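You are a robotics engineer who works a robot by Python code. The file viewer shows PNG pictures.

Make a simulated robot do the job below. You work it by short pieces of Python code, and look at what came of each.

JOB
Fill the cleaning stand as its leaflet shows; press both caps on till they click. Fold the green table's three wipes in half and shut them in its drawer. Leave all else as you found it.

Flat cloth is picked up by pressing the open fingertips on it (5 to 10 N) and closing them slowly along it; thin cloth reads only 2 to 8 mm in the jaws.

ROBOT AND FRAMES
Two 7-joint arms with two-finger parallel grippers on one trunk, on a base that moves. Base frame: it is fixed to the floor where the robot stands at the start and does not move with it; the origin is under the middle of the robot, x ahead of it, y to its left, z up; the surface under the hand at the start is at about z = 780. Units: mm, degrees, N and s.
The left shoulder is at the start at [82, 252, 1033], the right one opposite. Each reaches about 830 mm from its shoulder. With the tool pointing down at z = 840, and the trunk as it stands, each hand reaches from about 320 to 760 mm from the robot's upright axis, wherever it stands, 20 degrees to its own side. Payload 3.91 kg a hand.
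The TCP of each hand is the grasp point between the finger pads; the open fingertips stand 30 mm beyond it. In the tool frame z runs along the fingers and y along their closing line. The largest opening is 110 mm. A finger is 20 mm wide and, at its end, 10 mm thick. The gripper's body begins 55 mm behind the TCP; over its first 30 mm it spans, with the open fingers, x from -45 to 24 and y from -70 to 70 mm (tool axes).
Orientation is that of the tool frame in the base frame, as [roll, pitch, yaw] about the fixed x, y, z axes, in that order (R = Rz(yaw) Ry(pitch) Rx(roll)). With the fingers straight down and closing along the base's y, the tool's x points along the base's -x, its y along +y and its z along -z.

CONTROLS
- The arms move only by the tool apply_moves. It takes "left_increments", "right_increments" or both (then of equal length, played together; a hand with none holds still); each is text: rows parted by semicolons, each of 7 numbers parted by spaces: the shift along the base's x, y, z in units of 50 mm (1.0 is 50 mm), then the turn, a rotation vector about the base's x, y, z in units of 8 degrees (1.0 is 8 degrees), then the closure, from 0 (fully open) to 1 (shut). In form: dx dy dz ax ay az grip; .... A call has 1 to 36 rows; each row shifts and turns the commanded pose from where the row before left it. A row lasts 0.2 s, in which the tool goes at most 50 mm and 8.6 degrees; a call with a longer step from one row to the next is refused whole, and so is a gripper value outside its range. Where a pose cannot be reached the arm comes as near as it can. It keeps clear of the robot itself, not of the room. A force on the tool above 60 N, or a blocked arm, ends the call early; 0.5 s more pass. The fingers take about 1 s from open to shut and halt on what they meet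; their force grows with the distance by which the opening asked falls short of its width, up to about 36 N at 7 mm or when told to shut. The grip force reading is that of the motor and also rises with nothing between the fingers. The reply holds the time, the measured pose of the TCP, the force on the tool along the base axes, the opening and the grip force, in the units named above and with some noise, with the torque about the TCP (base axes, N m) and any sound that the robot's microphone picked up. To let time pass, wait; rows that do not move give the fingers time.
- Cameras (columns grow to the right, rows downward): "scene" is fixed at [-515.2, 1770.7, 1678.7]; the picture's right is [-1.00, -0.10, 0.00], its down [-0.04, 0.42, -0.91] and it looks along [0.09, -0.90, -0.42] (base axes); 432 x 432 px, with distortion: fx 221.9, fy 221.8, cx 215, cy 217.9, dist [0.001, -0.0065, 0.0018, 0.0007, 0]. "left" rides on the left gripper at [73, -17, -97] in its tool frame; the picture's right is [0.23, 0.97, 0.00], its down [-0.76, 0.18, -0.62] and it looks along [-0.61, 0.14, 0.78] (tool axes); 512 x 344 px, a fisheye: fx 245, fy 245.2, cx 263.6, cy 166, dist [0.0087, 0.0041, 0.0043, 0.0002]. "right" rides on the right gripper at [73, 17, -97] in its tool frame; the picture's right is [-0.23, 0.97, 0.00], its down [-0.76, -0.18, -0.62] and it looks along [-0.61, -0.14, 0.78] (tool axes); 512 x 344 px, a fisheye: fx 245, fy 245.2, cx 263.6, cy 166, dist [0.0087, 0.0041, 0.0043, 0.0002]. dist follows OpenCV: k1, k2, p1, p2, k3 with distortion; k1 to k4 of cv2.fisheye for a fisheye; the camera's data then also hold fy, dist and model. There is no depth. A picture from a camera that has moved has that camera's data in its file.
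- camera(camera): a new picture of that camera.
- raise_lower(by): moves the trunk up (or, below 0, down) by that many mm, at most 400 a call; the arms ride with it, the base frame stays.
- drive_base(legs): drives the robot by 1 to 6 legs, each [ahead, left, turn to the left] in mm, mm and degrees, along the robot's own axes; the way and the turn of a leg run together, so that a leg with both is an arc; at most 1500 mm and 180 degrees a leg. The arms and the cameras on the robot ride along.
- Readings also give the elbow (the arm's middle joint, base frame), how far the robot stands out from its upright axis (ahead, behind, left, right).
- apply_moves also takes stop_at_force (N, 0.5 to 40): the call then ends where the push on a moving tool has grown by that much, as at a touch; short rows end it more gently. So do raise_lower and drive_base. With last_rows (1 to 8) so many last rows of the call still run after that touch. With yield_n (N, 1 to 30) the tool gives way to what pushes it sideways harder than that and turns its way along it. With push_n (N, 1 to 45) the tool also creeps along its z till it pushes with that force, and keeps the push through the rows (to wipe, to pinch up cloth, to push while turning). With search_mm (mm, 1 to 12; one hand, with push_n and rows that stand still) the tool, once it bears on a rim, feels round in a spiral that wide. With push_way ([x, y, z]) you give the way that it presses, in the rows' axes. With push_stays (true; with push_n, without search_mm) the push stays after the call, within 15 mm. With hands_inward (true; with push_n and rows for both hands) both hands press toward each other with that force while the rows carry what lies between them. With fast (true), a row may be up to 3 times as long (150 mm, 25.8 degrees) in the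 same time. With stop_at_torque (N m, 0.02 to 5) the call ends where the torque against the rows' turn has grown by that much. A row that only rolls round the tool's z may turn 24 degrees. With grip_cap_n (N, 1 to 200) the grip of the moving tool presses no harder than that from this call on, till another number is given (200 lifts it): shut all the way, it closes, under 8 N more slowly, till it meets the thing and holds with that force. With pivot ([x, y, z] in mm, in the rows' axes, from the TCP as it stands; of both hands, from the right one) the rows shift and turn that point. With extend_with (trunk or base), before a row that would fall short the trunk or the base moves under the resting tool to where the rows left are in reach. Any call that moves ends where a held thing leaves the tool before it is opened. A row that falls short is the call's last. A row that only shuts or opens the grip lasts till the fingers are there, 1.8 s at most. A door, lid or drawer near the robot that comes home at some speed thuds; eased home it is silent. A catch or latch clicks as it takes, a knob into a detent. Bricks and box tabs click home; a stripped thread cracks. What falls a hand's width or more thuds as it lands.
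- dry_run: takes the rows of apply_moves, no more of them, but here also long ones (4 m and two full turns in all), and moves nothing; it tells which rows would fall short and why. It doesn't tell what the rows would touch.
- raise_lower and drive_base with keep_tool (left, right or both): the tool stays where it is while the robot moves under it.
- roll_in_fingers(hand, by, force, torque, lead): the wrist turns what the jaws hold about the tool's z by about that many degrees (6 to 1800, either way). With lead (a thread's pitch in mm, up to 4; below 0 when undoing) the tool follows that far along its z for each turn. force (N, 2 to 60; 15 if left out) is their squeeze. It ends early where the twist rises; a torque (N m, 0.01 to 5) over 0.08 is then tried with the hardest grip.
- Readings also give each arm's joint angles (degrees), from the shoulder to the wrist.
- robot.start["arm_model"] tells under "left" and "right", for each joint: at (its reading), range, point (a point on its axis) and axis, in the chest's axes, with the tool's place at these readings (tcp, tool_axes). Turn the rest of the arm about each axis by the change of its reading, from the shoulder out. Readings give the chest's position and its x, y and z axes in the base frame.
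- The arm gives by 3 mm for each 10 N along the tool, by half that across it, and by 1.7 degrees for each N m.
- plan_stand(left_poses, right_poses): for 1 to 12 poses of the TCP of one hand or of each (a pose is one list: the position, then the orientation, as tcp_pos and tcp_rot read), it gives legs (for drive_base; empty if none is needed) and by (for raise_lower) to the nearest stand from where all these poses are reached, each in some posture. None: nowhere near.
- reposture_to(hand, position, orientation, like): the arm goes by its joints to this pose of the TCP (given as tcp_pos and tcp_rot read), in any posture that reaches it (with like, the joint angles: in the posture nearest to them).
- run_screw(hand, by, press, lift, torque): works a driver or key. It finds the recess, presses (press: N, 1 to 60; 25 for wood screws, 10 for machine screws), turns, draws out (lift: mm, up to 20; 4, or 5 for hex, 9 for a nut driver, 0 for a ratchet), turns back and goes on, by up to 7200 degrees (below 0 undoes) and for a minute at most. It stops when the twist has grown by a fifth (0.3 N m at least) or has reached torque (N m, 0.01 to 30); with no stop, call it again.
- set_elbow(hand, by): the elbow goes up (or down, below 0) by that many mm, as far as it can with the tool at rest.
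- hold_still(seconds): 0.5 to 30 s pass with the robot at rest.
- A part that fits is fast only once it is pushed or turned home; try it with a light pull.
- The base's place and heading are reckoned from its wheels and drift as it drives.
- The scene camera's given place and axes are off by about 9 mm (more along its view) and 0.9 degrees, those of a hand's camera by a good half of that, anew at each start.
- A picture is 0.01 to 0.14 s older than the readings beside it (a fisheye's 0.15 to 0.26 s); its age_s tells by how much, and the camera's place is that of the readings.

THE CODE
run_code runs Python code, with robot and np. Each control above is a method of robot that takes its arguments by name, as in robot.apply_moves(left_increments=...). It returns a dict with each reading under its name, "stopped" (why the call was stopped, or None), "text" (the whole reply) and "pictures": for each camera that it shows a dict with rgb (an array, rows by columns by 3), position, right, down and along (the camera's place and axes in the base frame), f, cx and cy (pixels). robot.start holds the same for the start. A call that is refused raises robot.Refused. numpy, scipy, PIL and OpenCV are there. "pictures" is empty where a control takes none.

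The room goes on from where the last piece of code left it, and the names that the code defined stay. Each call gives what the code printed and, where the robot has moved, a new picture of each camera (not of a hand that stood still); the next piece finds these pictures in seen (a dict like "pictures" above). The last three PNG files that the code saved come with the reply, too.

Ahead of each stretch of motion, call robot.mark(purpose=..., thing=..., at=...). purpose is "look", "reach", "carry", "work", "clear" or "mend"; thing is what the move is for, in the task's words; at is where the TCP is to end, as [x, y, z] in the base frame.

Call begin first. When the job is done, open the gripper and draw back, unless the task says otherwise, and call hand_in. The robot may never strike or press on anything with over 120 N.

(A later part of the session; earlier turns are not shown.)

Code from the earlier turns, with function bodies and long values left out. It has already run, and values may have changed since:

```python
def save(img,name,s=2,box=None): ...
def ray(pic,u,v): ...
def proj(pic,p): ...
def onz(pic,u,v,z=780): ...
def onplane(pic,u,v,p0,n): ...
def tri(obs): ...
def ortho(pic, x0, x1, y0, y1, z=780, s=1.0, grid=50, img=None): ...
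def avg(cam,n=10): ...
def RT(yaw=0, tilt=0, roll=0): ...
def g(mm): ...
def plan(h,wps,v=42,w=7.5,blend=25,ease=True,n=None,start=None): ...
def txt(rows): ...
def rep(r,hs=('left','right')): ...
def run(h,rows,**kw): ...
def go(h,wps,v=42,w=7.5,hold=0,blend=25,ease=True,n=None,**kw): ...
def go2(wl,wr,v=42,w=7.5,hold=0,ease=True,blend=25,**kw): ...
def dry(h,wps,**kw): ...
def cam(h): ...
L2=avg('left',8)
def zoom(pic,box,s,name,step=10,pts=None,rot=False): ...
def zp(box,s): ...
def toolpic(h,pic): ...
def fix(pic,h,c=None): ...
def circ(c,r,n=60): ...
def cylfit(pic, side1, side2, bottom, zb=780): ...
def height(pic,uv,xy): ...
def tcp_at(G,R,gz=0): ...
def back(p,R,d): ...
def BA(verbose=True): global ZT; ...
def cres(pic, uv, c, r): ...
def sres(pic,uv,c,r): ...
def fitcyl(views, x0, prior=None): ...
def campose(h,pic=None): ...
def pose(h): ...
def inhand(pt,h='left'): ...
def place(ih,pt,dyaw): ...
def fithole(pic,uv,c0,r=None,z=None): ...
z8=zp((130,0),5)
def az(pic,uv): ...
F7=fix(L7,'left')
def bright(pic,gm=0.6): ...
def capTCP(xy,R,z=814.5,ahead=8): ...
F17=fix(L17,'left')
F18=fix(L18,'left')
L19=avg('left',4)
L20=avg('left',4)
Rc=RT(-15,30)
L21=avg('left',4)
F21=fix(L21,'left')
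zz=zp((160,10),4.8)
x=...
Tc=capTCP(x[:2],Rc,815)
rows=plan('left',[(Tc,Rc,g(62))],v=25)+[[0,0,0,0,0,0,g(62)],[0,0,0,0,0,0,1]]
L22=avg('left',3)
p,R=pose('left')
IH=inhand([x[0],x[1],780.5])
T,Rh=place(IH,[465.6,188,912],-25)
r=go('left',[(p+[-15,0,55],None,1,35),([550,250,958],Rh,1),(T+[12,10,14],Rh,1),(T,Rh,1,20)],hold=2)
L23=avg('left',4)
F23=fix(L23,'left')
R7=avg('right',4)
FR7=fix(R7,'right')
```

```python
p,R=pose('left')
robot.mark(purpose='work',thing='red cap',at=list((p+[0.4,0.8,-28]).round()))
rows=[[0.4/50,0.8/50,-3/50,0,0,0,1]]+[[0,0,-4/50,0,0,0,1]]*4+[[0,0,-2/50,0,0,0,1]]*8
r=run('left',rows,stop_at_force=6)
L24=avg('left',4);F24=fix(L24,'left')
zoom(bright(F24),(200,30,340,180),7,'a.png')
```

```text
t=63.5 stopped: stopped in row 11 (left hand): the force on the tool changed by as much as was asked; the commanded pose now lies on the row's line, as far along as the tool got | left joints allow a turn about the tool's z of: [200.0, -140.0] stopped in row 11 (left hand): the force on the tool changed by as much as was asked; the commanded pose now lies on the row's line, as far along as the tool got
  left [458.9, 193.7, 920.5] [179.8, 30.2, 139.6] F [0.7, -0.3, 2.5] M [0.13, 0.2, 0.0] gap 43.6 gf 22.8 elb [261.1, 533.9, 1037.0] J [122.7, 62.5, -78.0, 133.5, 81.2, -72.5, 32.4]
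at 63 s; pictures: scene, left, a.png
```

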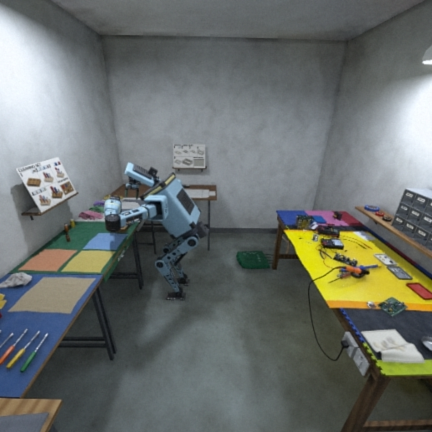

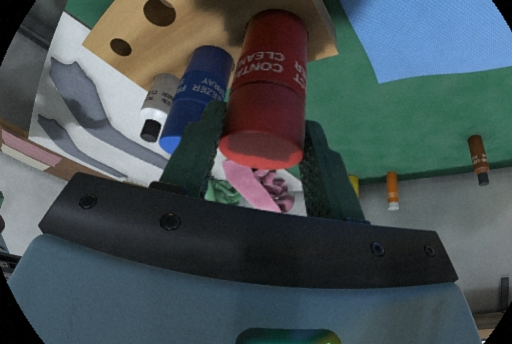

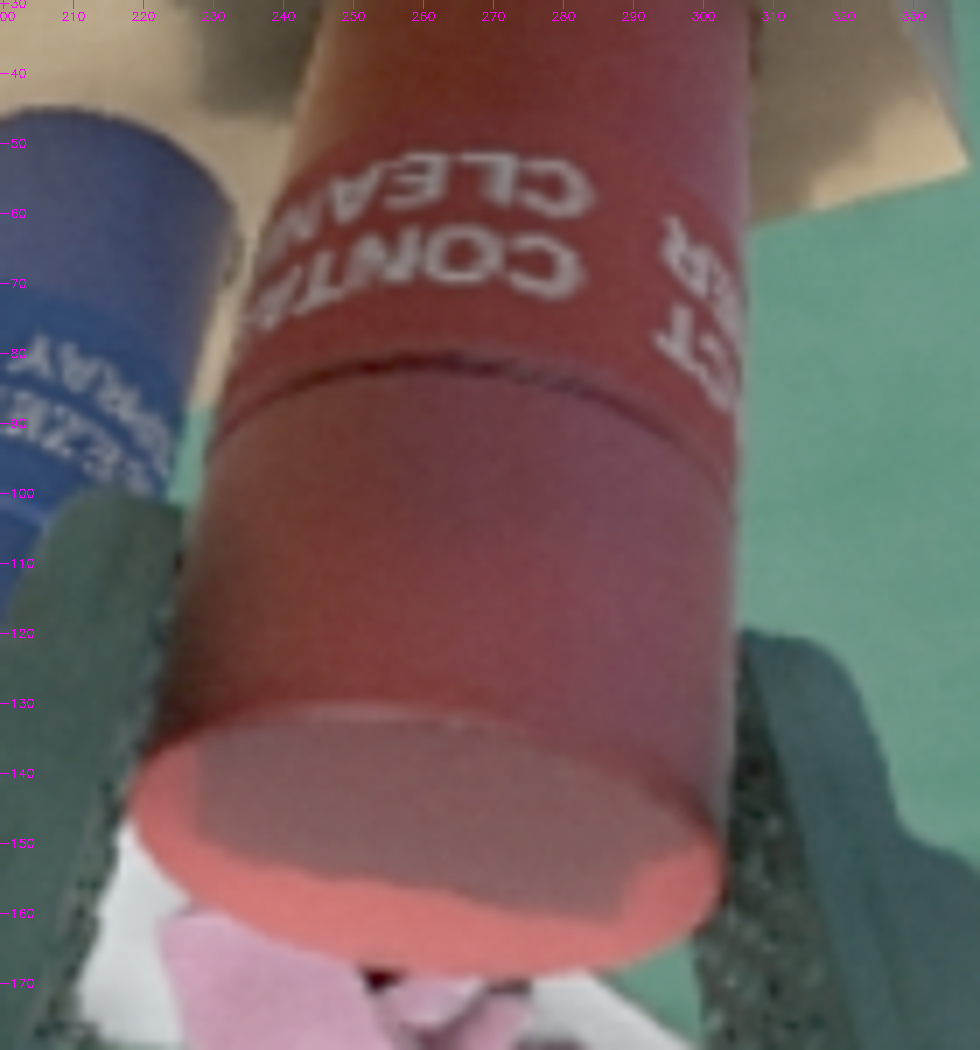

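```python
rows=[[0,0,-1.5/50,0,0,0,1]]*9
r=run('left',rows,stop_at_force=32)
L25=avg('left',3)
if 'snap' in r['text'] and r['stopped'] is None:
    r=run('left',[[0,0,8/50,0,0,0,1],[0,0,8.5/50,0,0,0,1],[0,0,0,0,0,0,1],[0,0,0,0,0,0,1]])
L26=avg('left',3)
save(np.hstack([bright(L25)['rgb'][0:180,190:350],bright(L26)['rgb'][0:180,190:350]]),'a.png',4.5)
```

```text
t=65.4 stopped: None | left joints allow a turn about the tool's z of: [200.0, -140.0] heard: snap
  left [458.3, 193.6, 918.7] [179.5, 31.3, 139.4] F [1.0, 0.8, 26.4] M [0.03, 0.13, -0.03] gap 43.6 gf 23.5 elb [259.1, 535.2, 1033.9] J [121.8, 63.0, -77.9, 134.0, 79.9, -71.5, 32.4]
t=66.3 stopped: None | left joints allow a turn about the tool's z of: [200.0, -140.0]
  left [458.9, 193.8, 922.8] [179.8, 30.2, 139.5] F [0.8, -0.5, 0.3] M [0.14, 0.19, 0.0] gap 43.6 gf 23.9 elb [262.0, 533.0, 1036.2] J [122.5, 62.4, -77.3, 133.4, 81.6, -73.1, 32.4]
at 66 s; pictures: scene, a.png
```

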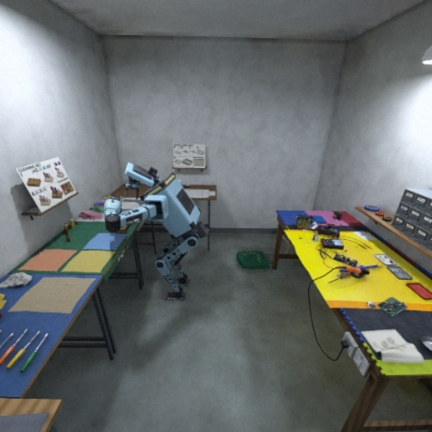

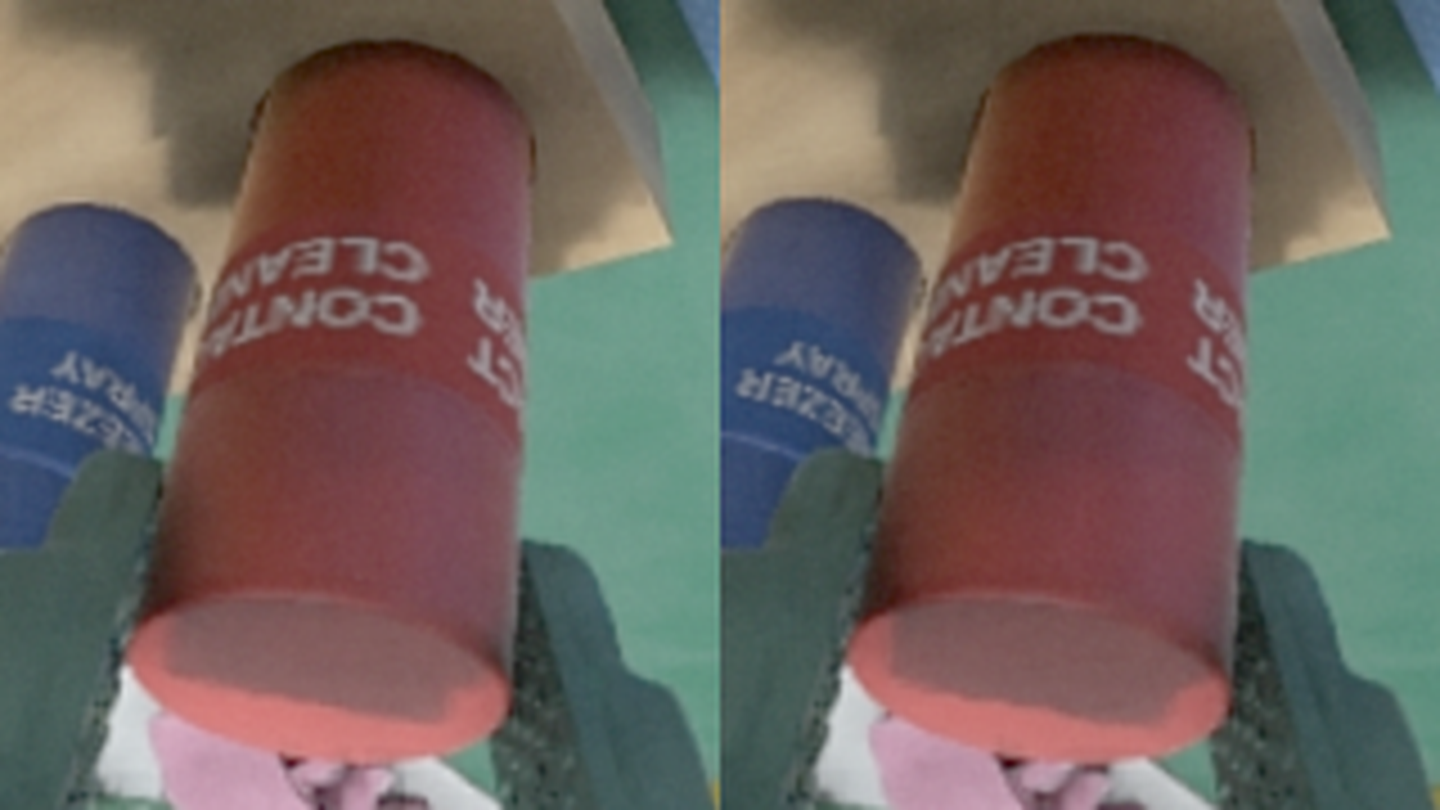

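```python
Ro=RT(0,50);Go=np.array([856,254,831.5]);To=tcp_at(Go,Ro,12)
dry('left',[([620,240,965],RT(-10,42)),(To,Ro),([600,330,930],RT(-10,50)),([440,290,950],RT(-50,50)),([380,150,950],RT(-42,50)),([401,64,885],RT(-38,50)),([401,64,848],RT(-38,50))])
dry('left',[([620,240,965],RT(-10,42)),(tcp_at([862,167,834],RT(-8,52),12),RT(-8,52)),([600,330,930],RT(-10,52)),([440,290,900],RT(-60,52)),([397,193,890],RT(-60,52)),([397,193,850],RT(-60,52))])
dry('left',[([620,340,965],RT(0,45)),([731,399,840],RT(12,45)),([600,350,930],RT(-10,45)),([440,290,950],RT(-50,45)),([390,170,950],RT(-42,45)),([397,126,890],RT(-36,45)),([397,126,850],RT(-36,45))])
```

```text
left 31 left hand would fall short: row 25, 26, 27, 28, 29, 30 (row 25: joint 4 at its end (1 is at the shoulder); short by 15.0 mm and 1.0 degrees; the last pose is in reach with the trunk moved by 50.0 mm; with extend_with the robot looks for a place from which the rows are in reach)
left 30 every row is in reach
left 27 left hand would fall short: row 23, 24, 25, 26 (row 23: joint 4 at its end (1 is at the shoulder); short by 37.0 mm and 2.0 degrees; the last pose is in reach with the trunk moved by 100.0 mm; with extend_with the robot looks for a place from which the rows are in reach)
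at 66 s; pictures: scene
```

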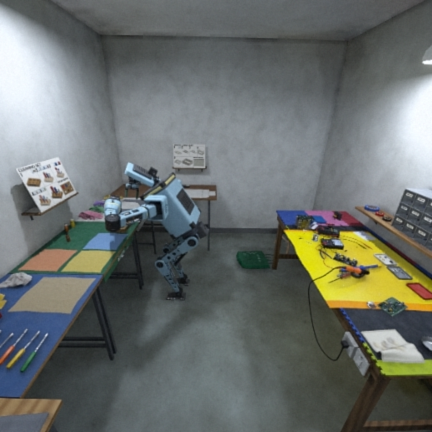

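```python
tp=fix(toolpic('left',L2),'left')
for uv in ((40,226),(78,172),(441,230),(458,279),(33,240),(455,283)):
    print(uv,[onplane(tp,*uv,[x,0,0],[1,0,0]).round() for x in (12,18,24)])
def ok(h,wps):
    rows=plan(h,wps,v=150,w=25,blend=0,ease=False); t=robot.dry_run(**{h+'_increments':txt(rows)})['text']
    return 'ok' if 'every row' in t else t[t.find('row'):][:150]
for nm,hole,tilt,gz,yaws in (('orange',(408,58.5),48,12,(-40,-45,-50,-55)),('brown',(404.7,120.5),42,14,(-40,-45,-50,-55)),('brown',(404.7,120.5),32,14,(-25,-30,-35,-40,-45))):
    for yw in yaws:
        R=RT(yw,tilt); T=tcp_at([*hole,841],R,gz)
        print(nm,tilt,yw,ok('left',[([480,200,960],RT(-50,tilt)),(T+[0,0,38],R),(T,R)]))
for t in (44,46,48): print(t,ok('left',[(tcp_at(Go,RT(0,t),12),RT(0,t))]),ok('left',[(tcp_at([862,167,834],RT(-8,t),12),RT(-8,t))]))
```

```text
(40, 226) [array([ 12., -65., -70.]), array([ 18., -60., -72.]), array([ 24., -54., -75.])]
(78, 172) [array([ 12., -65., -46.]), array([ 18., -60., -52.]), array([ 24., -54., -57.])]
(441, 230) [array([ 12.,  78., -45.]), array([ 18.,  68., -51.]), array([ 24.,  58., -56.])]
(458, 279) [array([ 12.,  74., -70.]), array([ 18.,  64., -73.]), array([ 24.,  55., -76.])]
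(33, 240) [array([ 12., -65., -74.]), array([ 18., -59., -77.]), array([ 24., -54., -79.])]
(455, 283) [array([ 12.,  71., -72.]), array([ 18.,  61., -74.]), array([ 24.,  52., -77.])]
orange 48 -40 row 2, 3 (row 2: joint 4 at its end (1 is at the shoulder); short by 5.0 mm and 0.0 degrees; the last pose is in reach with the trunk moved by 50.0 mm
orange 48 -45 row 3 (row 3: joint 4 at its end (1 is at the shoulder); short by 84.0 mm and 2.0 degrees; the last pose is in reach with the trunk moved by 50.0 mm; 
orange 48 -50 row 3 (row 3: joint 4 at its end (1 is at the shoulder); short by 60.0 mm and 0.0 degrees; the last pose is in reach with the trunk moved by 50.0 mm; 
orange 48 -55 ok
brown 42 -40 row 2 (row 2: joint 4 at its end (1 is at the shoulder); short by 64.0 mm and 4.0 degrees; the last pose is in reach with the trunk moved by 100.0 mm;
brown 42 -45 row 2 (row 2: joint 4 at its end (1 is at the shoulder); short by 54.0 mm and 2.0 degrees; the last pose is in reach with the trunk moved by 100.0 mm;
brown 42 -50 row 2 (row 2: joint 4 at its end (1 is at the shoulder); short by 40.0 mm and 0.0 degrees; the last pose is in reach with the trunk moved by 50.0 mm; 
brown 42 -55 row 2 (row 2: joint 4 at its end (1 is at the shoulder); short by 20.0 mm and 0.0 degrees; the last pose is in reach with the trunk moved by 50.0 mm; 
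brown 32 -25 row 2 (row 2: joint 4 at its end (1 is at the shoulder); short by 41.0 mm and 6.0 degrees; the last pose is in reach with the trunk moved by 50.0 mm; 
brown 32 -30 row 2 (row 2: joint 4 at its end (1 is at the shoulder); short by 34.0 mm and 4.0 degrees; the last pose is in reach with the trunk moved by 50.0 mm; 
brown 32 -35 row 2 (row 2: joint 4 at its end (1 is at the shoulder); short by 29.0 mm and 2.0 degrees; the last pose is in reach with the trunk moved by 50.0 mm; 
brown 32 -40 row 2 (row 2: joint 4 at its end (1 is at the shoulder); short by 20.0 mm and 1.0 degrees; the last pose is in reach with the trunk moved by 50.0 mm; 
brown 32 -45 row 2 (row 2: joint 4 at its end (1 is at the shoulder); short by 8.0 mm and 0.0 degrees; the last pose is in reach with the trunk moved by 50.0 mm; w
44 ok row 3 (row 3: the arm is stretched; short by 4.0 mm and 0.0 degrees; the last pose is in reach with the trunk moved by -50.0 mm; with extend_with the 
46 ok ok
48 ok ok
at 66 s; pictures: scene
```

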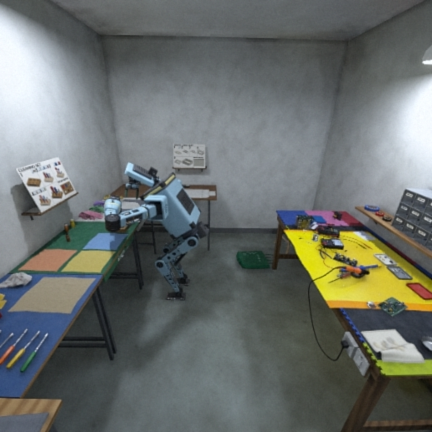

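```python
p,R=pose('left')
robot.mark(purpose='clear',thing='red cap',at=list((p+[0,0,42]).round()))
rows=[[0,0,-3.5/50,0,0,0,1],[0,0,0,0,0,0,g(60)],[0,0,20/50,0,0,0,g(62)],[0,0,25/50,0,0,0,g(62)]]
r=run('left',rows)
Ro=RT(0,48);Go=np.array([855,255,831.5]);To=tcp_at(Go,Ro,12)
robot.mark(purpose='reach',thing='orange stick',at=list(To.round()))
r=go('left',[([640,240,965],RT(-12,42),g(58)),(back(To,Ro,65),Ro,g(54),36)],hold=1)
L27=avg('left',4);F27=fix(L27,'left')
zoom(bright(F27,.8),(60,10,400,200),4.2,'a.png',pts=np.vstack([circ([855,255,780.5],10.7),circ([855,255,853],10.7),circ([862,168,780.5],14.2),circ([862,168,859],14.2)]))
```

```text
t=67.9 stopped: None | left joints allow a turn about the tool's z of: [200.0, -140.0]
  left [458.8, 194.2, 964.7] [179.8, 30.2, 139.5] F [0.8, -0.5, 1.5] M [0.14, 0.18, 0.0] gap 62.8 gf 0.0 elb [266.1, 530.2, 1051.0] J [126.5, 61.2, -73.3, 131.5, 88.0, -77.5, 31.6]
t=70.7 stopped: None | left joints allow a turn about the tool's z of: [230.0, -190.0]
  left [796.8, 254.9, 882.9] [-179.5, 47.9, -179.7] F [2.1, -0.5, 2.7] M [0.05, 0.47, 0.06] gap 53.6 gf 0.1 elb [381.0, 396.1, 1003.0] J [117.2, 30.7, -81.3, 63.9, 52.7, -53.1, 42.4]
at 71 s; pictures: scene, left, a.png
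```

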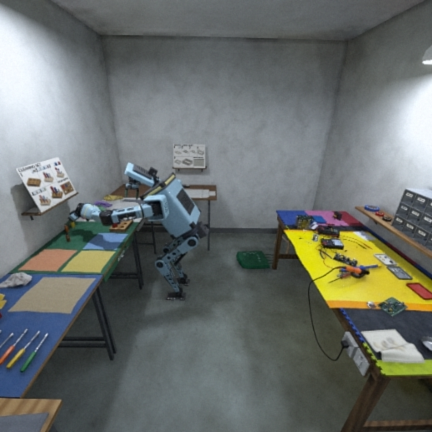

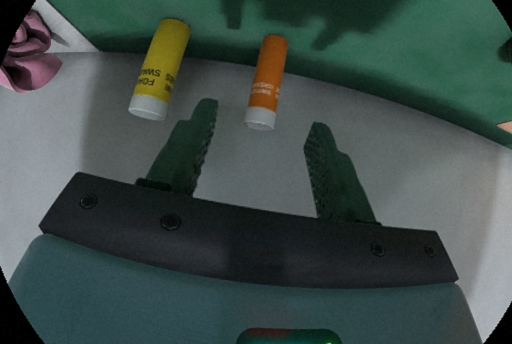

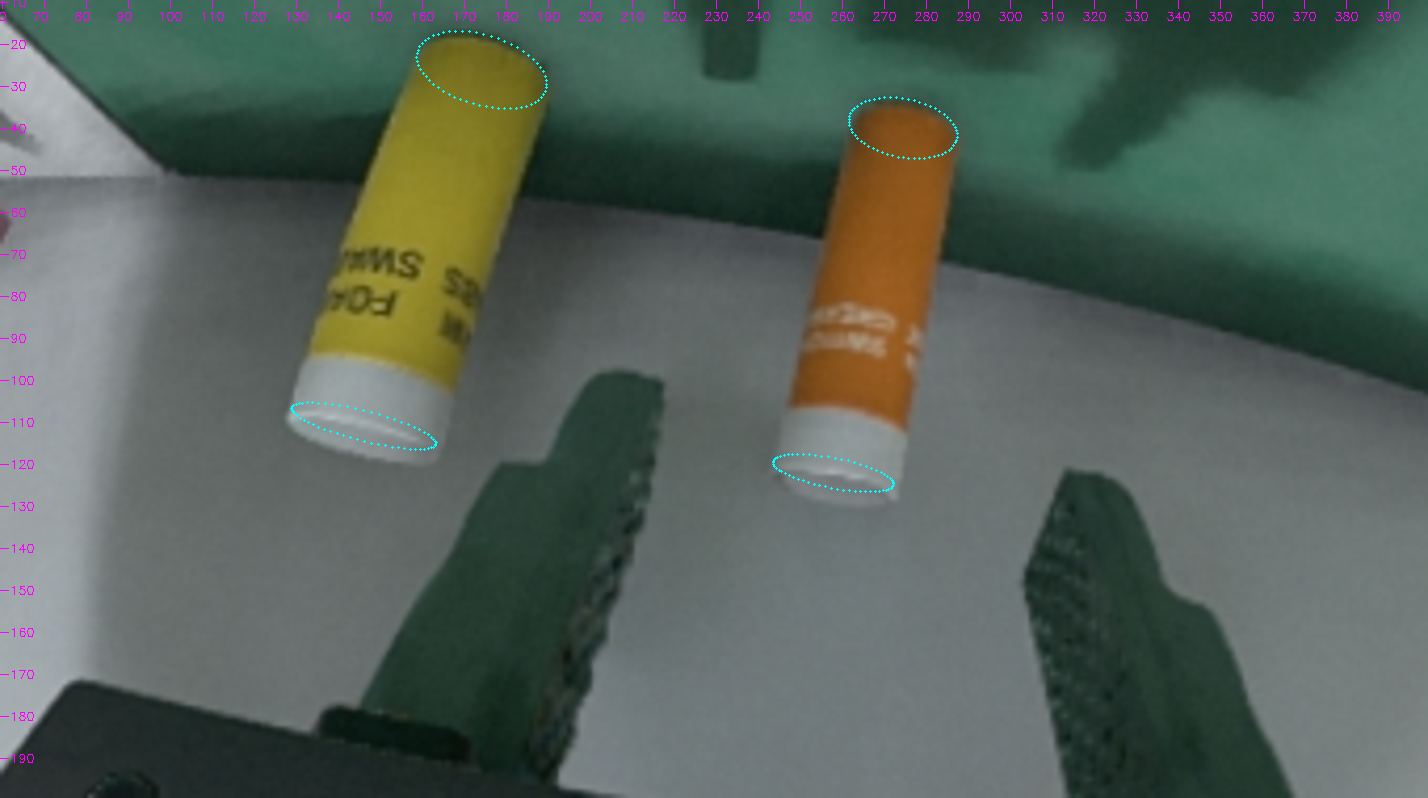

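```python
Go=np.array([855,255.7,832]);To=tcp_at(Go,Ro,12)
rows=plan('left',[(To,Ro,g(40))],v=25)+[[0,0,0,0,0,0,g(40)],[0,0,0,0,0,0,1]]
r=run('left',rows,grip_cap_n=14)
L28=avg('left',4);F28=fix(L28,'left')
zoom(bright(F28,.8),(160,10,360,220),5,'a.png',pts=np.vstack([circ([855,255.7,781],10.7),circ([855,255.7,854],10.7)]))
p28,R28=pose('left')
if 17<r['left_finger_gap']<24:
    robot.mark(purpose='carry',thing='orange stick',at=[400,65,848])
    r=go('left',[(p28+[-15,0,25],None,1,25),([660,235,885],RT(-15,48),1)])
    r=rep(robot.raise_lower(by=100))
    print(r['chest position'],r['chest axes'])
```

```text
t=73.2 stopped: None | left joints allow a turn about the tool's z of: [200.0, -150.0]
  left [846.2, 255.2, 839.5] [-179.9, 48.0, 179.9] F [2.0, -0.6, 2.7] M [0.07, 0.47, 0.07] gap 20.8 gf 11.6 elb [405.2, 323.1, 986.0] J [114.6, 17.3, -79.0, 36.0, 58.5, -42.7, 26.9]
t=75.1 stopped: None | left joints allow a turn about the tool's z of: [250.0, -200.0]
  left [658.9, 234.8, 884.6] [179.7, 48.2, 165.1] F [2.0, -0.9, 2.5] M [0.16, 0.45, 0.04] gap 20.8 gf 11.7 elb [309.9, 493.9, 1000.0] J [114.5, 51.5, -81.3, 104.2, 51.4, -56.0, 47.1]
t=76.9 stopped: None | 
  left [659.6, 235.3, 984.4] [179.7, 48.1, 164.9] F [1.5, -0.7, 2.9] M [0.16, 0.44, 0.05] gap 20.8 gf 11.1 elb [297.9, 455.0, 1004.9] J [84.4, 41.2, -46.8, 99.9, 44.4, -70.0, 29.4]
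  right [424.6, -120.3, 1100.6] [179.8, 18.0, -105.1] F [-0.4, 0.1, 0.2] M [-0.03, -0.06, 0.0] gap 110.0 gf 0.0 elb [352.1, -419.1, 1098.1] J [106.7, 33.9, -48.2, 117.6, -83.1, 107.8, -172.6]
[47.3, 0.3, 1140.5] [[0.8889, 0.0, -0.458], [0.0, 1.0, -0.0001], [0.458, 0.0001, 0.8889]]
at 77 s; pictures: scene, right, left, a.png
```

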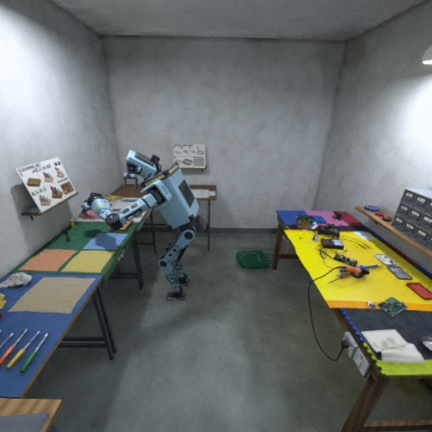

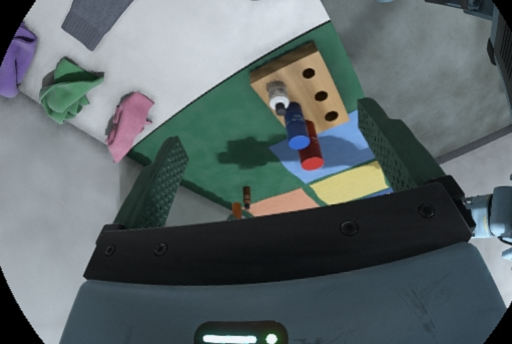

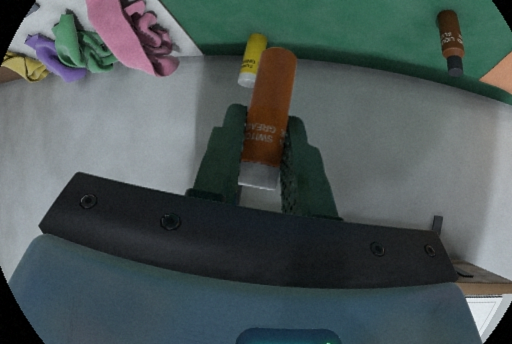

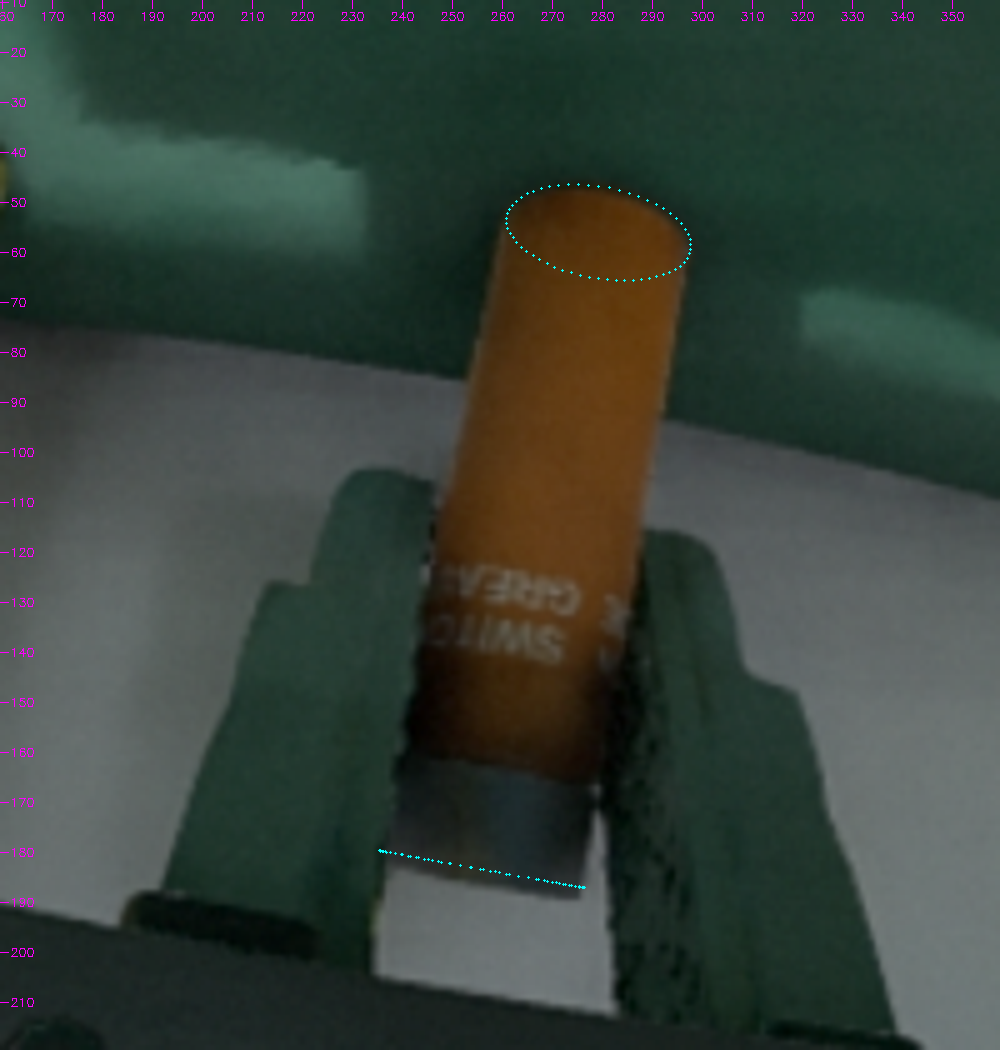

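```python
IH=(R28.inv().apply(np.array([855,255.6,781.2])-p28),R28)
T,Rh=place(IH,[408,58.5,826],-45)
wp=[([450,100,983],Rh,1),(T+[6,3,35],Rh,1,35),(T,Rh,1,20)]
t=dry('left',wp+[(T-[0,0,37],Rh,1)])['text']
if 'every row' in t:
    r=go('left',wp,hold=2)
    L29=avg('left',4);F29=fix(L29,'left');R8=avg('right',4);FR8=fix(R8,'right')
    zoom(bright(F29),(170,0,460,200),5,'a.png',pts=np.vstack([circ([408,58.5,817],11.5),circ([408,58.5,826],10.7)]))
    zoom(bright(FR8),(270,40,370,140),10,'b.png',pts=np.vstack([circ([406,53.8,817.7],11.5),circ([406,53.8,826.7],10.7)]))
```

```text
left 12 every row is in reach
t=80.0 stopped: None | left joints allow a turn about the tool's z of: [290.0, -180.0]
  left [401.2, 63.7, 884.7] [-179.8, 47.7, 134.9] F [0.5, -1.0, 2.5] M [0.3, 0.25, 0.04] gap 20.8 gf 12.3 elb [232.9, 450.0, 920.0] J [62.6, 40.8, -60.3, 139.3, 27.9, -71.0, 35.4]
at 80 s; pictures: scene, left, a.png, b.png
```

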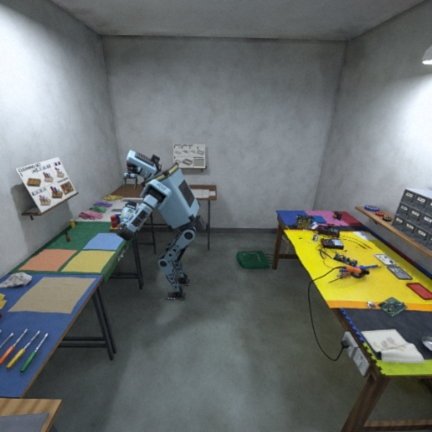

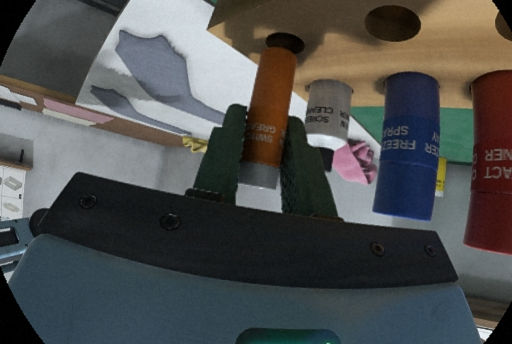

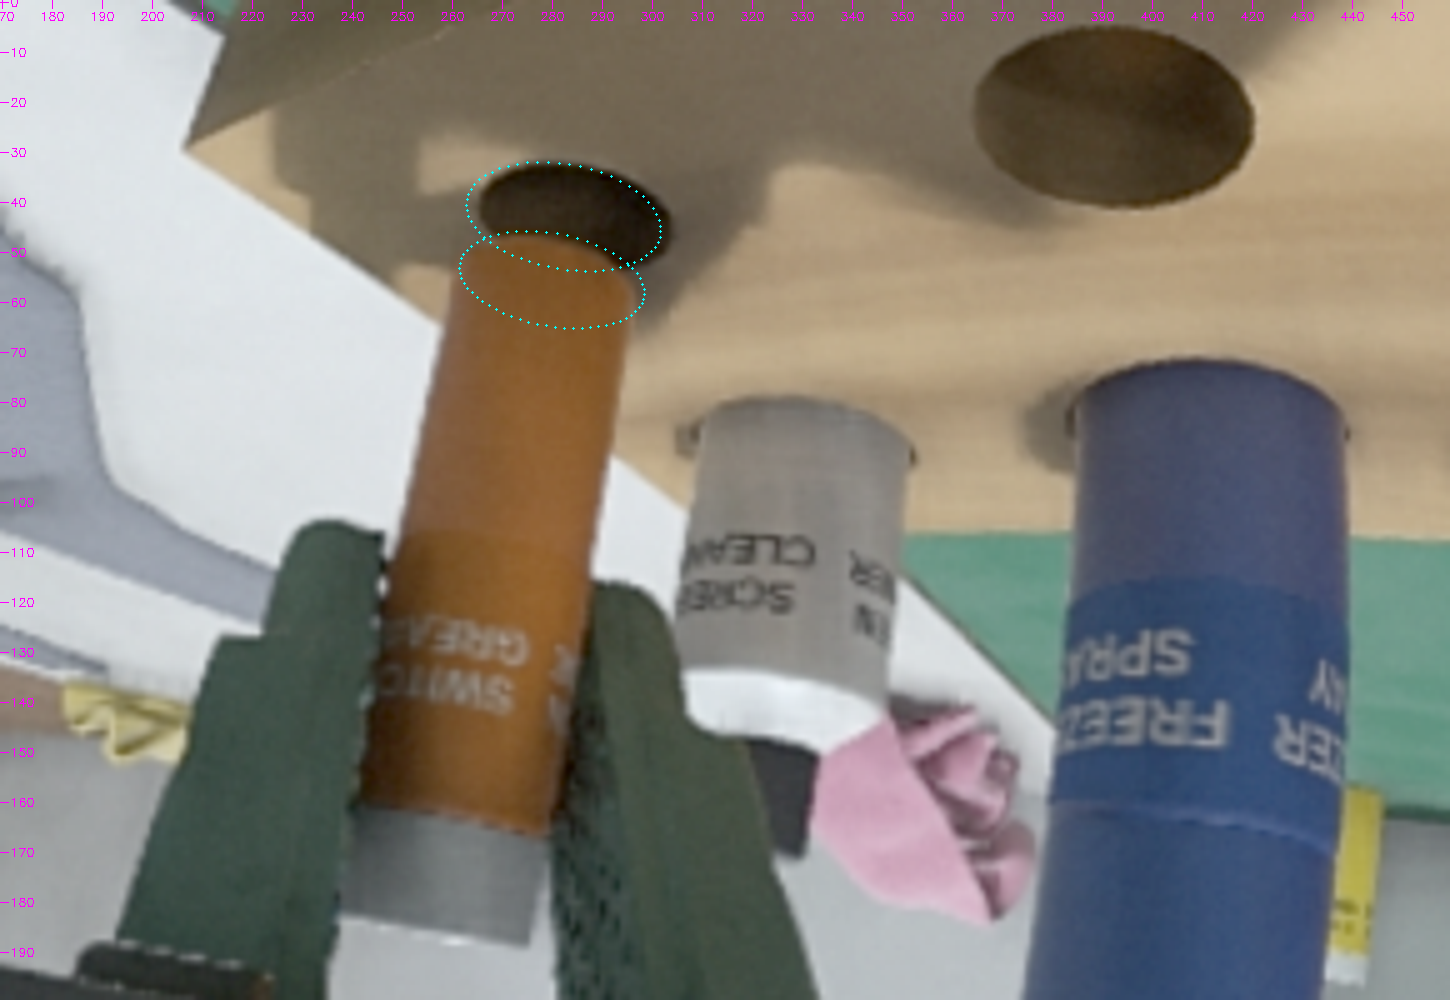

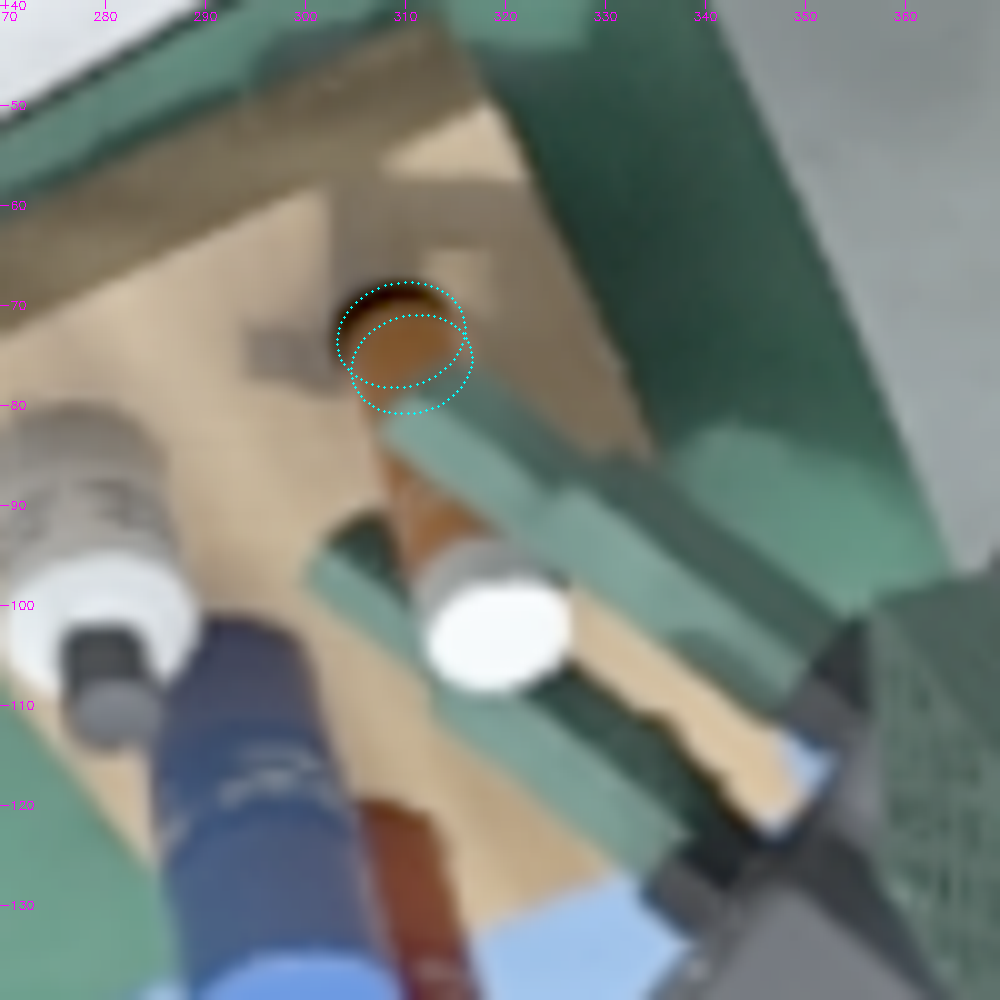

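```python
zl=zp((170,0),5);zr=zp((270,40),10)
h_l=fithole(F29,[zl(*p) for p in [(478,205),(490,180),(530,164),(590,166),(645,188),(672,225),(662,252),(635,266),(488,232)]],[408,58,817],r=11.5,z=817);print('hole L',h_l)
print('hole L free z',fithole(F29,[zl(*p) for p in [(478,205),(490,180),(530,164),(590,166),(645,188),(672,225),(662,252),(635,266),(488,232)]],[408,58,817],r=11.5))
hb=[zl(*p) for p in [(974,105),(1000,60),(1060,32),(1120,26),(1190,43),(1240,80),(1255,125),(1235,170),(1180,201),(1120,208),(1050,194),(995,155)]]
print('brown hole',fithole(F29,hb,[405,120,817],z=817),fithole(F29,hb,[405,120,817],r=13.6))
x=fitcyl([(F29,[zl(448,290),zl(393,560),zl(357,790),zl(630,335),zl(597,540),zl(551,820)],[zl(*p) for p in [(470,248),(520,233),(580,245),(620,270)]],[])],[408,58,10.7,826,900],lambda x:[(x[3]-826)*2,x[4]-900])
o=FR8['position'];print(o)
h_r=fithole(FR8,[zr(*p) for p in [(332,345),(340,312),(365,287),(400,277),(435,285),(455,305)]],[406,54,817.7],r=11.5,z=817.7);print('hole R',h_r)
top=[zr(*p) for p in [(426,640),(440,605),(480,585),(530,583),(565,603),(571,630),(550,668),(500,691),(450,680)]]
print('top R',fithole(FR8,top,[406,54,900.7],z=900.7),fithole(FR8,top,[406,54,900.7],z=903.7))
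ft=[zr(*p) for p in [(345,345),(360,318),(390,301),(425,303),(447,320)]]
print('foot R',fithole(FR8,ft,[406,54,826.7],r=10.7,z=826.7))
# stand pattern from the right view
pr=zoom(bright(FR8),(240,20,370,140),8,'a.png',pts=np.vstack([circ([*h_r[0][:2],817.7],11.5)]))
```

```text
hole L (array([408.41,  59.77, 817.  ,  11.5 ]), np.float64(0.1))
hole L free z (array([408.4 ,  59.78, 817.01,  11.5 ]), np.float64(0.1))
brown hole (array([405.62, 122.35, 817.  ,  13.56]), np.float64(0.2)) (array([405.9 , 122.31, 816.76,  13.6 ]), np.float64(0.2))
[408.16  57.64  10.39 826.   900.  ] rms 0.51
[ 384.23460356 -211.79068402 1171.6446407 ]
hole R (array([406.53,  52.37, 817.7 ,  11.5 ]), np.float64(0.05))
top R (array([406.64,  50.91, 900.7 ,  11.4 ]), np.float64(0.14)) (array([406.4 ,  48.  , 903.7 ,  11.28]), np.float64(0.14))
foot R (array([406.83,  50.24, 826.7 ,  10.7 ]), np.float64(0.21))
at 80 s; pictures: a.png
```

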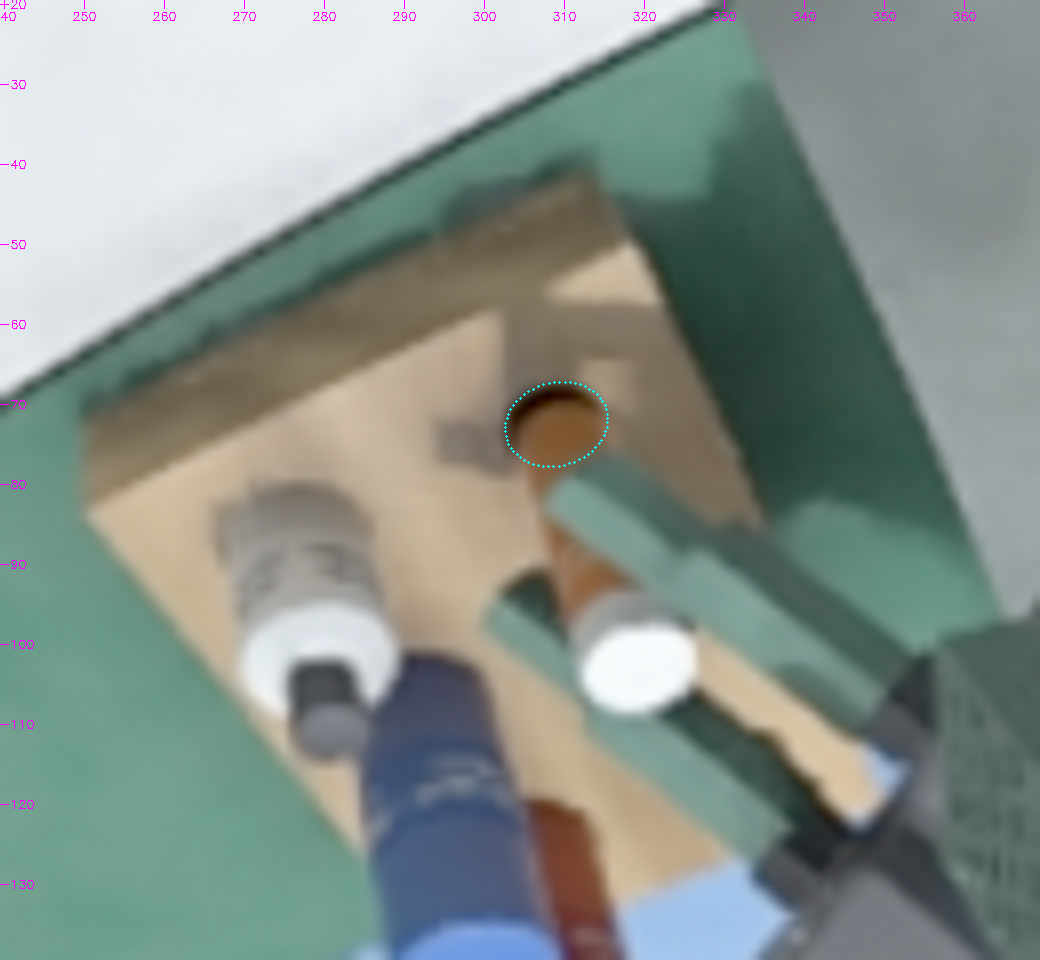

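```python
rows=[[0,2.3/50,-2/50,0,0,0,1]]+[[0,0,-4/50,0,0,0,1]]*10
r=run('left',rows,stop_at_force=3.5)
L30=avg('left',3);F30=fix(L30,'left')
```

```text
t=82.9 stopped: stopped in row 11 (left hand): the force on the tool changed by as much as was asked; the commanded pose now lies on the row's line, as far along as the tool got | left joints allow a turn about the tool's z of: [290.0, -180.0] stopped in row 11 (left hand): the force on the tool changed by as much as was asked; the commanded pose now lies on the row's line, as far along as the tool got
  left [401.4, 65.8, 848.8] [-179.8, 47.7, 134.9] F [0.4, -0.8, 3.2] M [0.29, 0.25, 0.04] gap 20.8 gf 11.4 elb [216.0, 455.0, 913.0] J [58.9, 42.1, -62.8, 135.9, 23.4, -64.9, 34.6]
at 83 s; pictures: scene, left
```

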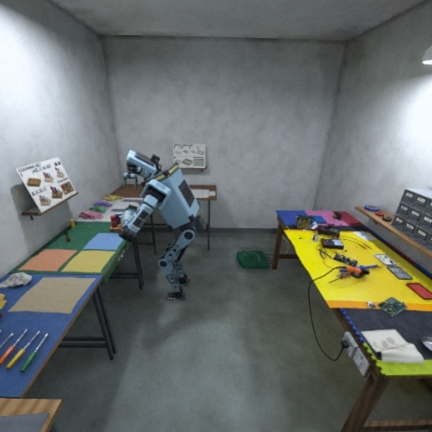

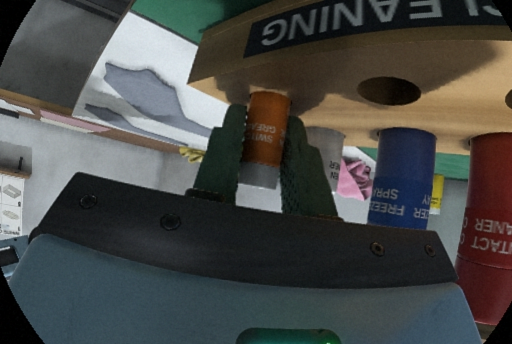

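```python
p,R=pose('left')
Rn=RT(10,33);Gn=np.array([740,402.5,830.5]);Tn=tcp_at(Gn,Rn,14)
w1=[(p+[1,0,45],None,g(42),25),([425,72,938],None,g(48),35),([470,115,975],RT(-42,44),g(52))]
w2=[([610,310,965],RT(-10,36),g(56)),(back(Tn,Rn,62),Rn,g(56),36)]
t=dry('left',w1+w2+[(Tn,Rn)])['text']
assert 'every row' in t
robot.mark(purpose='clear',thing='orange stick',at=[425,72,938])
run('left',[[0,0,0,0,0,0,g(38)]])
robot.mark(purpose='reach',thing='brown bottle',at=list(Tn.round()))
r=go('left',w1+w2,hold=1)
L31=avg('left',4);F31=fix(L31,'left')
zoom(bright(F31,.8),(160,0,400,200),5,'a.png',pts=np.vstack([circ([740,402.5,781],12.4),circ([740,402.5,833],12.4),circ([740,402.5,855],7)]))
zoom(bright(avg('right',3),.8),(240,20,380,180),6,'b.png')
```

```text
left 18 every row is in reach
t=83.4 stopped: None | left joints allow a turn about the tool's z of: [290.0, -180.0]
  left [401.4, 65.8, 848.8] [-179.8, 47.7, 134.9] F [0.6, -0.9, 2.5] M [0.28, 0.25, 0.04] gap 37.6 gf 0.1 elb [216.0, 455.0, 913.0] J [58.9, 42.1, -62.8, 135.9, 23.4, -64.9, 34.6]
t=87.2 stopped: None | left joints allow a turn about the tool's z of: [210.0, -210.0]
  left [696.9, 395.9, 894.0] [-179.8, 33.3, -170.0] F [1.8, -0.1, 1.8] M [0.0, 0.34, 0.04] gap 55.6 gf 0.0 elb [299.0, 456.1, 1009.0] J [85.1, 41.5, -47.2, 73.0, 44.7, -71.8, 30.8]
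at 87 s; pictures: scene, left, a.png, b.png
```

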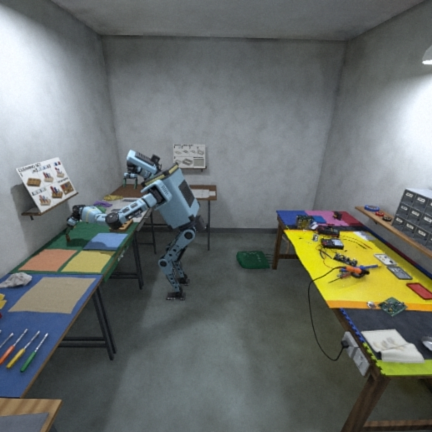

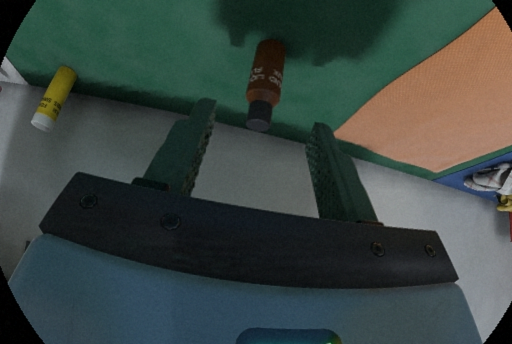

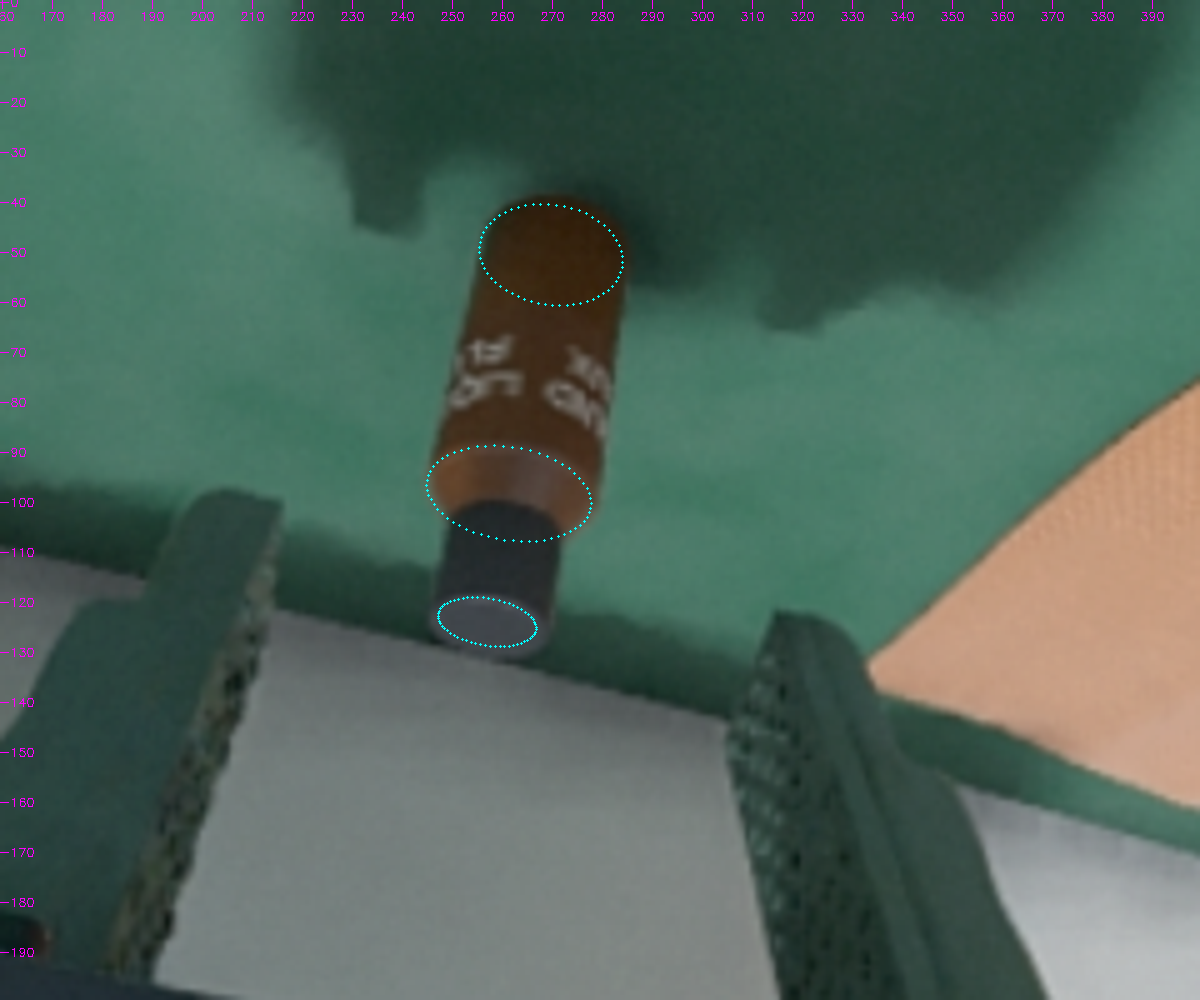

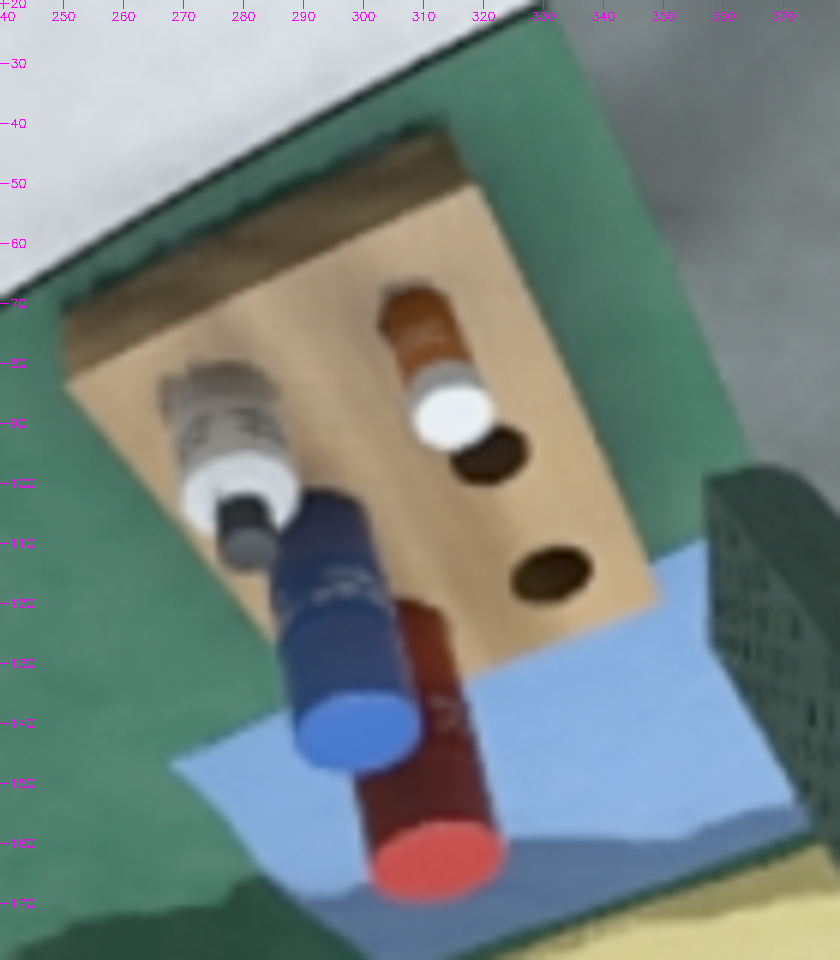

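```python
Gn=np.array([739,403,831]);Tn=tcp_at(Gn,Rn,14)
rows=plan('left',[(Tn,Rn,g(42))],v=25)+[[0,0,0,0,0,0,g(42)],[0,0,0,0,0,0,1]]
r=run('left',rows,grip_cap_n=14)
L32=avg('left',3);F32=fix(L32,'left')
assert 21<r['left_finger_gap']<28
p,R=pose('left')
IH=inhand([739,403,781]);print(IH[0])
T,Rh=place(IH,[405.6,122.4,826],-58)
wp=[(p+[-20,-5,50],None,1,30),([560,260,990],RT(-25,33),1),([440,148,992],Rh,1),(T+[3,1,45],Rh,1,35),(T,Rh,1,22)]
t=dry('left',wp+[(T-[0,0,37],Rh,1)])['text']
if 'every row' in t:
    robot.mark(purpose='carry',thing='brown bottle',at=list((T-[0,0,36]).round()))
    r=go('left',wp,hold=2)
    L33=avg('left',4);F33=fix(L33,'left');R9=avg('right',4);FR9=fix(R9,'right')
    zoom(bright(F33),(170,0,460,200),5,'a.png',pts=np.vstack([circ([405.6,122.4,817],13.6),circ([405.6,122.4,826],12.4)]))
    zoom(bright(FR9),(280,60,380,160),10,'b.png',pts=np.vstack([circ([403.7,115.3,817.7],13.6),circ([403.7,115.3,826.7],12.4)]))
```

```text
t=89.5 stopped: None | left joints allow a turn about the tool's z of: [210.0, -200.0]
  left [731.9, 401.2, 842.4] [179.8, 33.2, -170.2] F [1.8, 0.1, 1.9] M [0.0, 0.35, 0.04] gap 24.0 gf 10.1 elb [323.2, 417.9, 1001.1] J [86.3, 33.8, -48.1, 55.5, 43.2, -62.4, 24.0]
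[27.32069448  0.24036038 55.32794143]
left 18 every row is in reach
t=93.4 stopped: None | left joints allow a turn about the tool's z of: [250.0, -190.0]
  left [400.6, 127.1, 887.4] [179.9, 32.7, 132.3] F [0.6, -0.5, 1.5] M [0.17, 0.16, 0.0] gap 24.0 gf 13.9 elb [235.1, 483.0, 962.1] J [68.2, 48.1, -55.3, 138.5, 49.7, -79.6, 27.5]
at 93 s; pictures: scene, left, a.png, b.png
```

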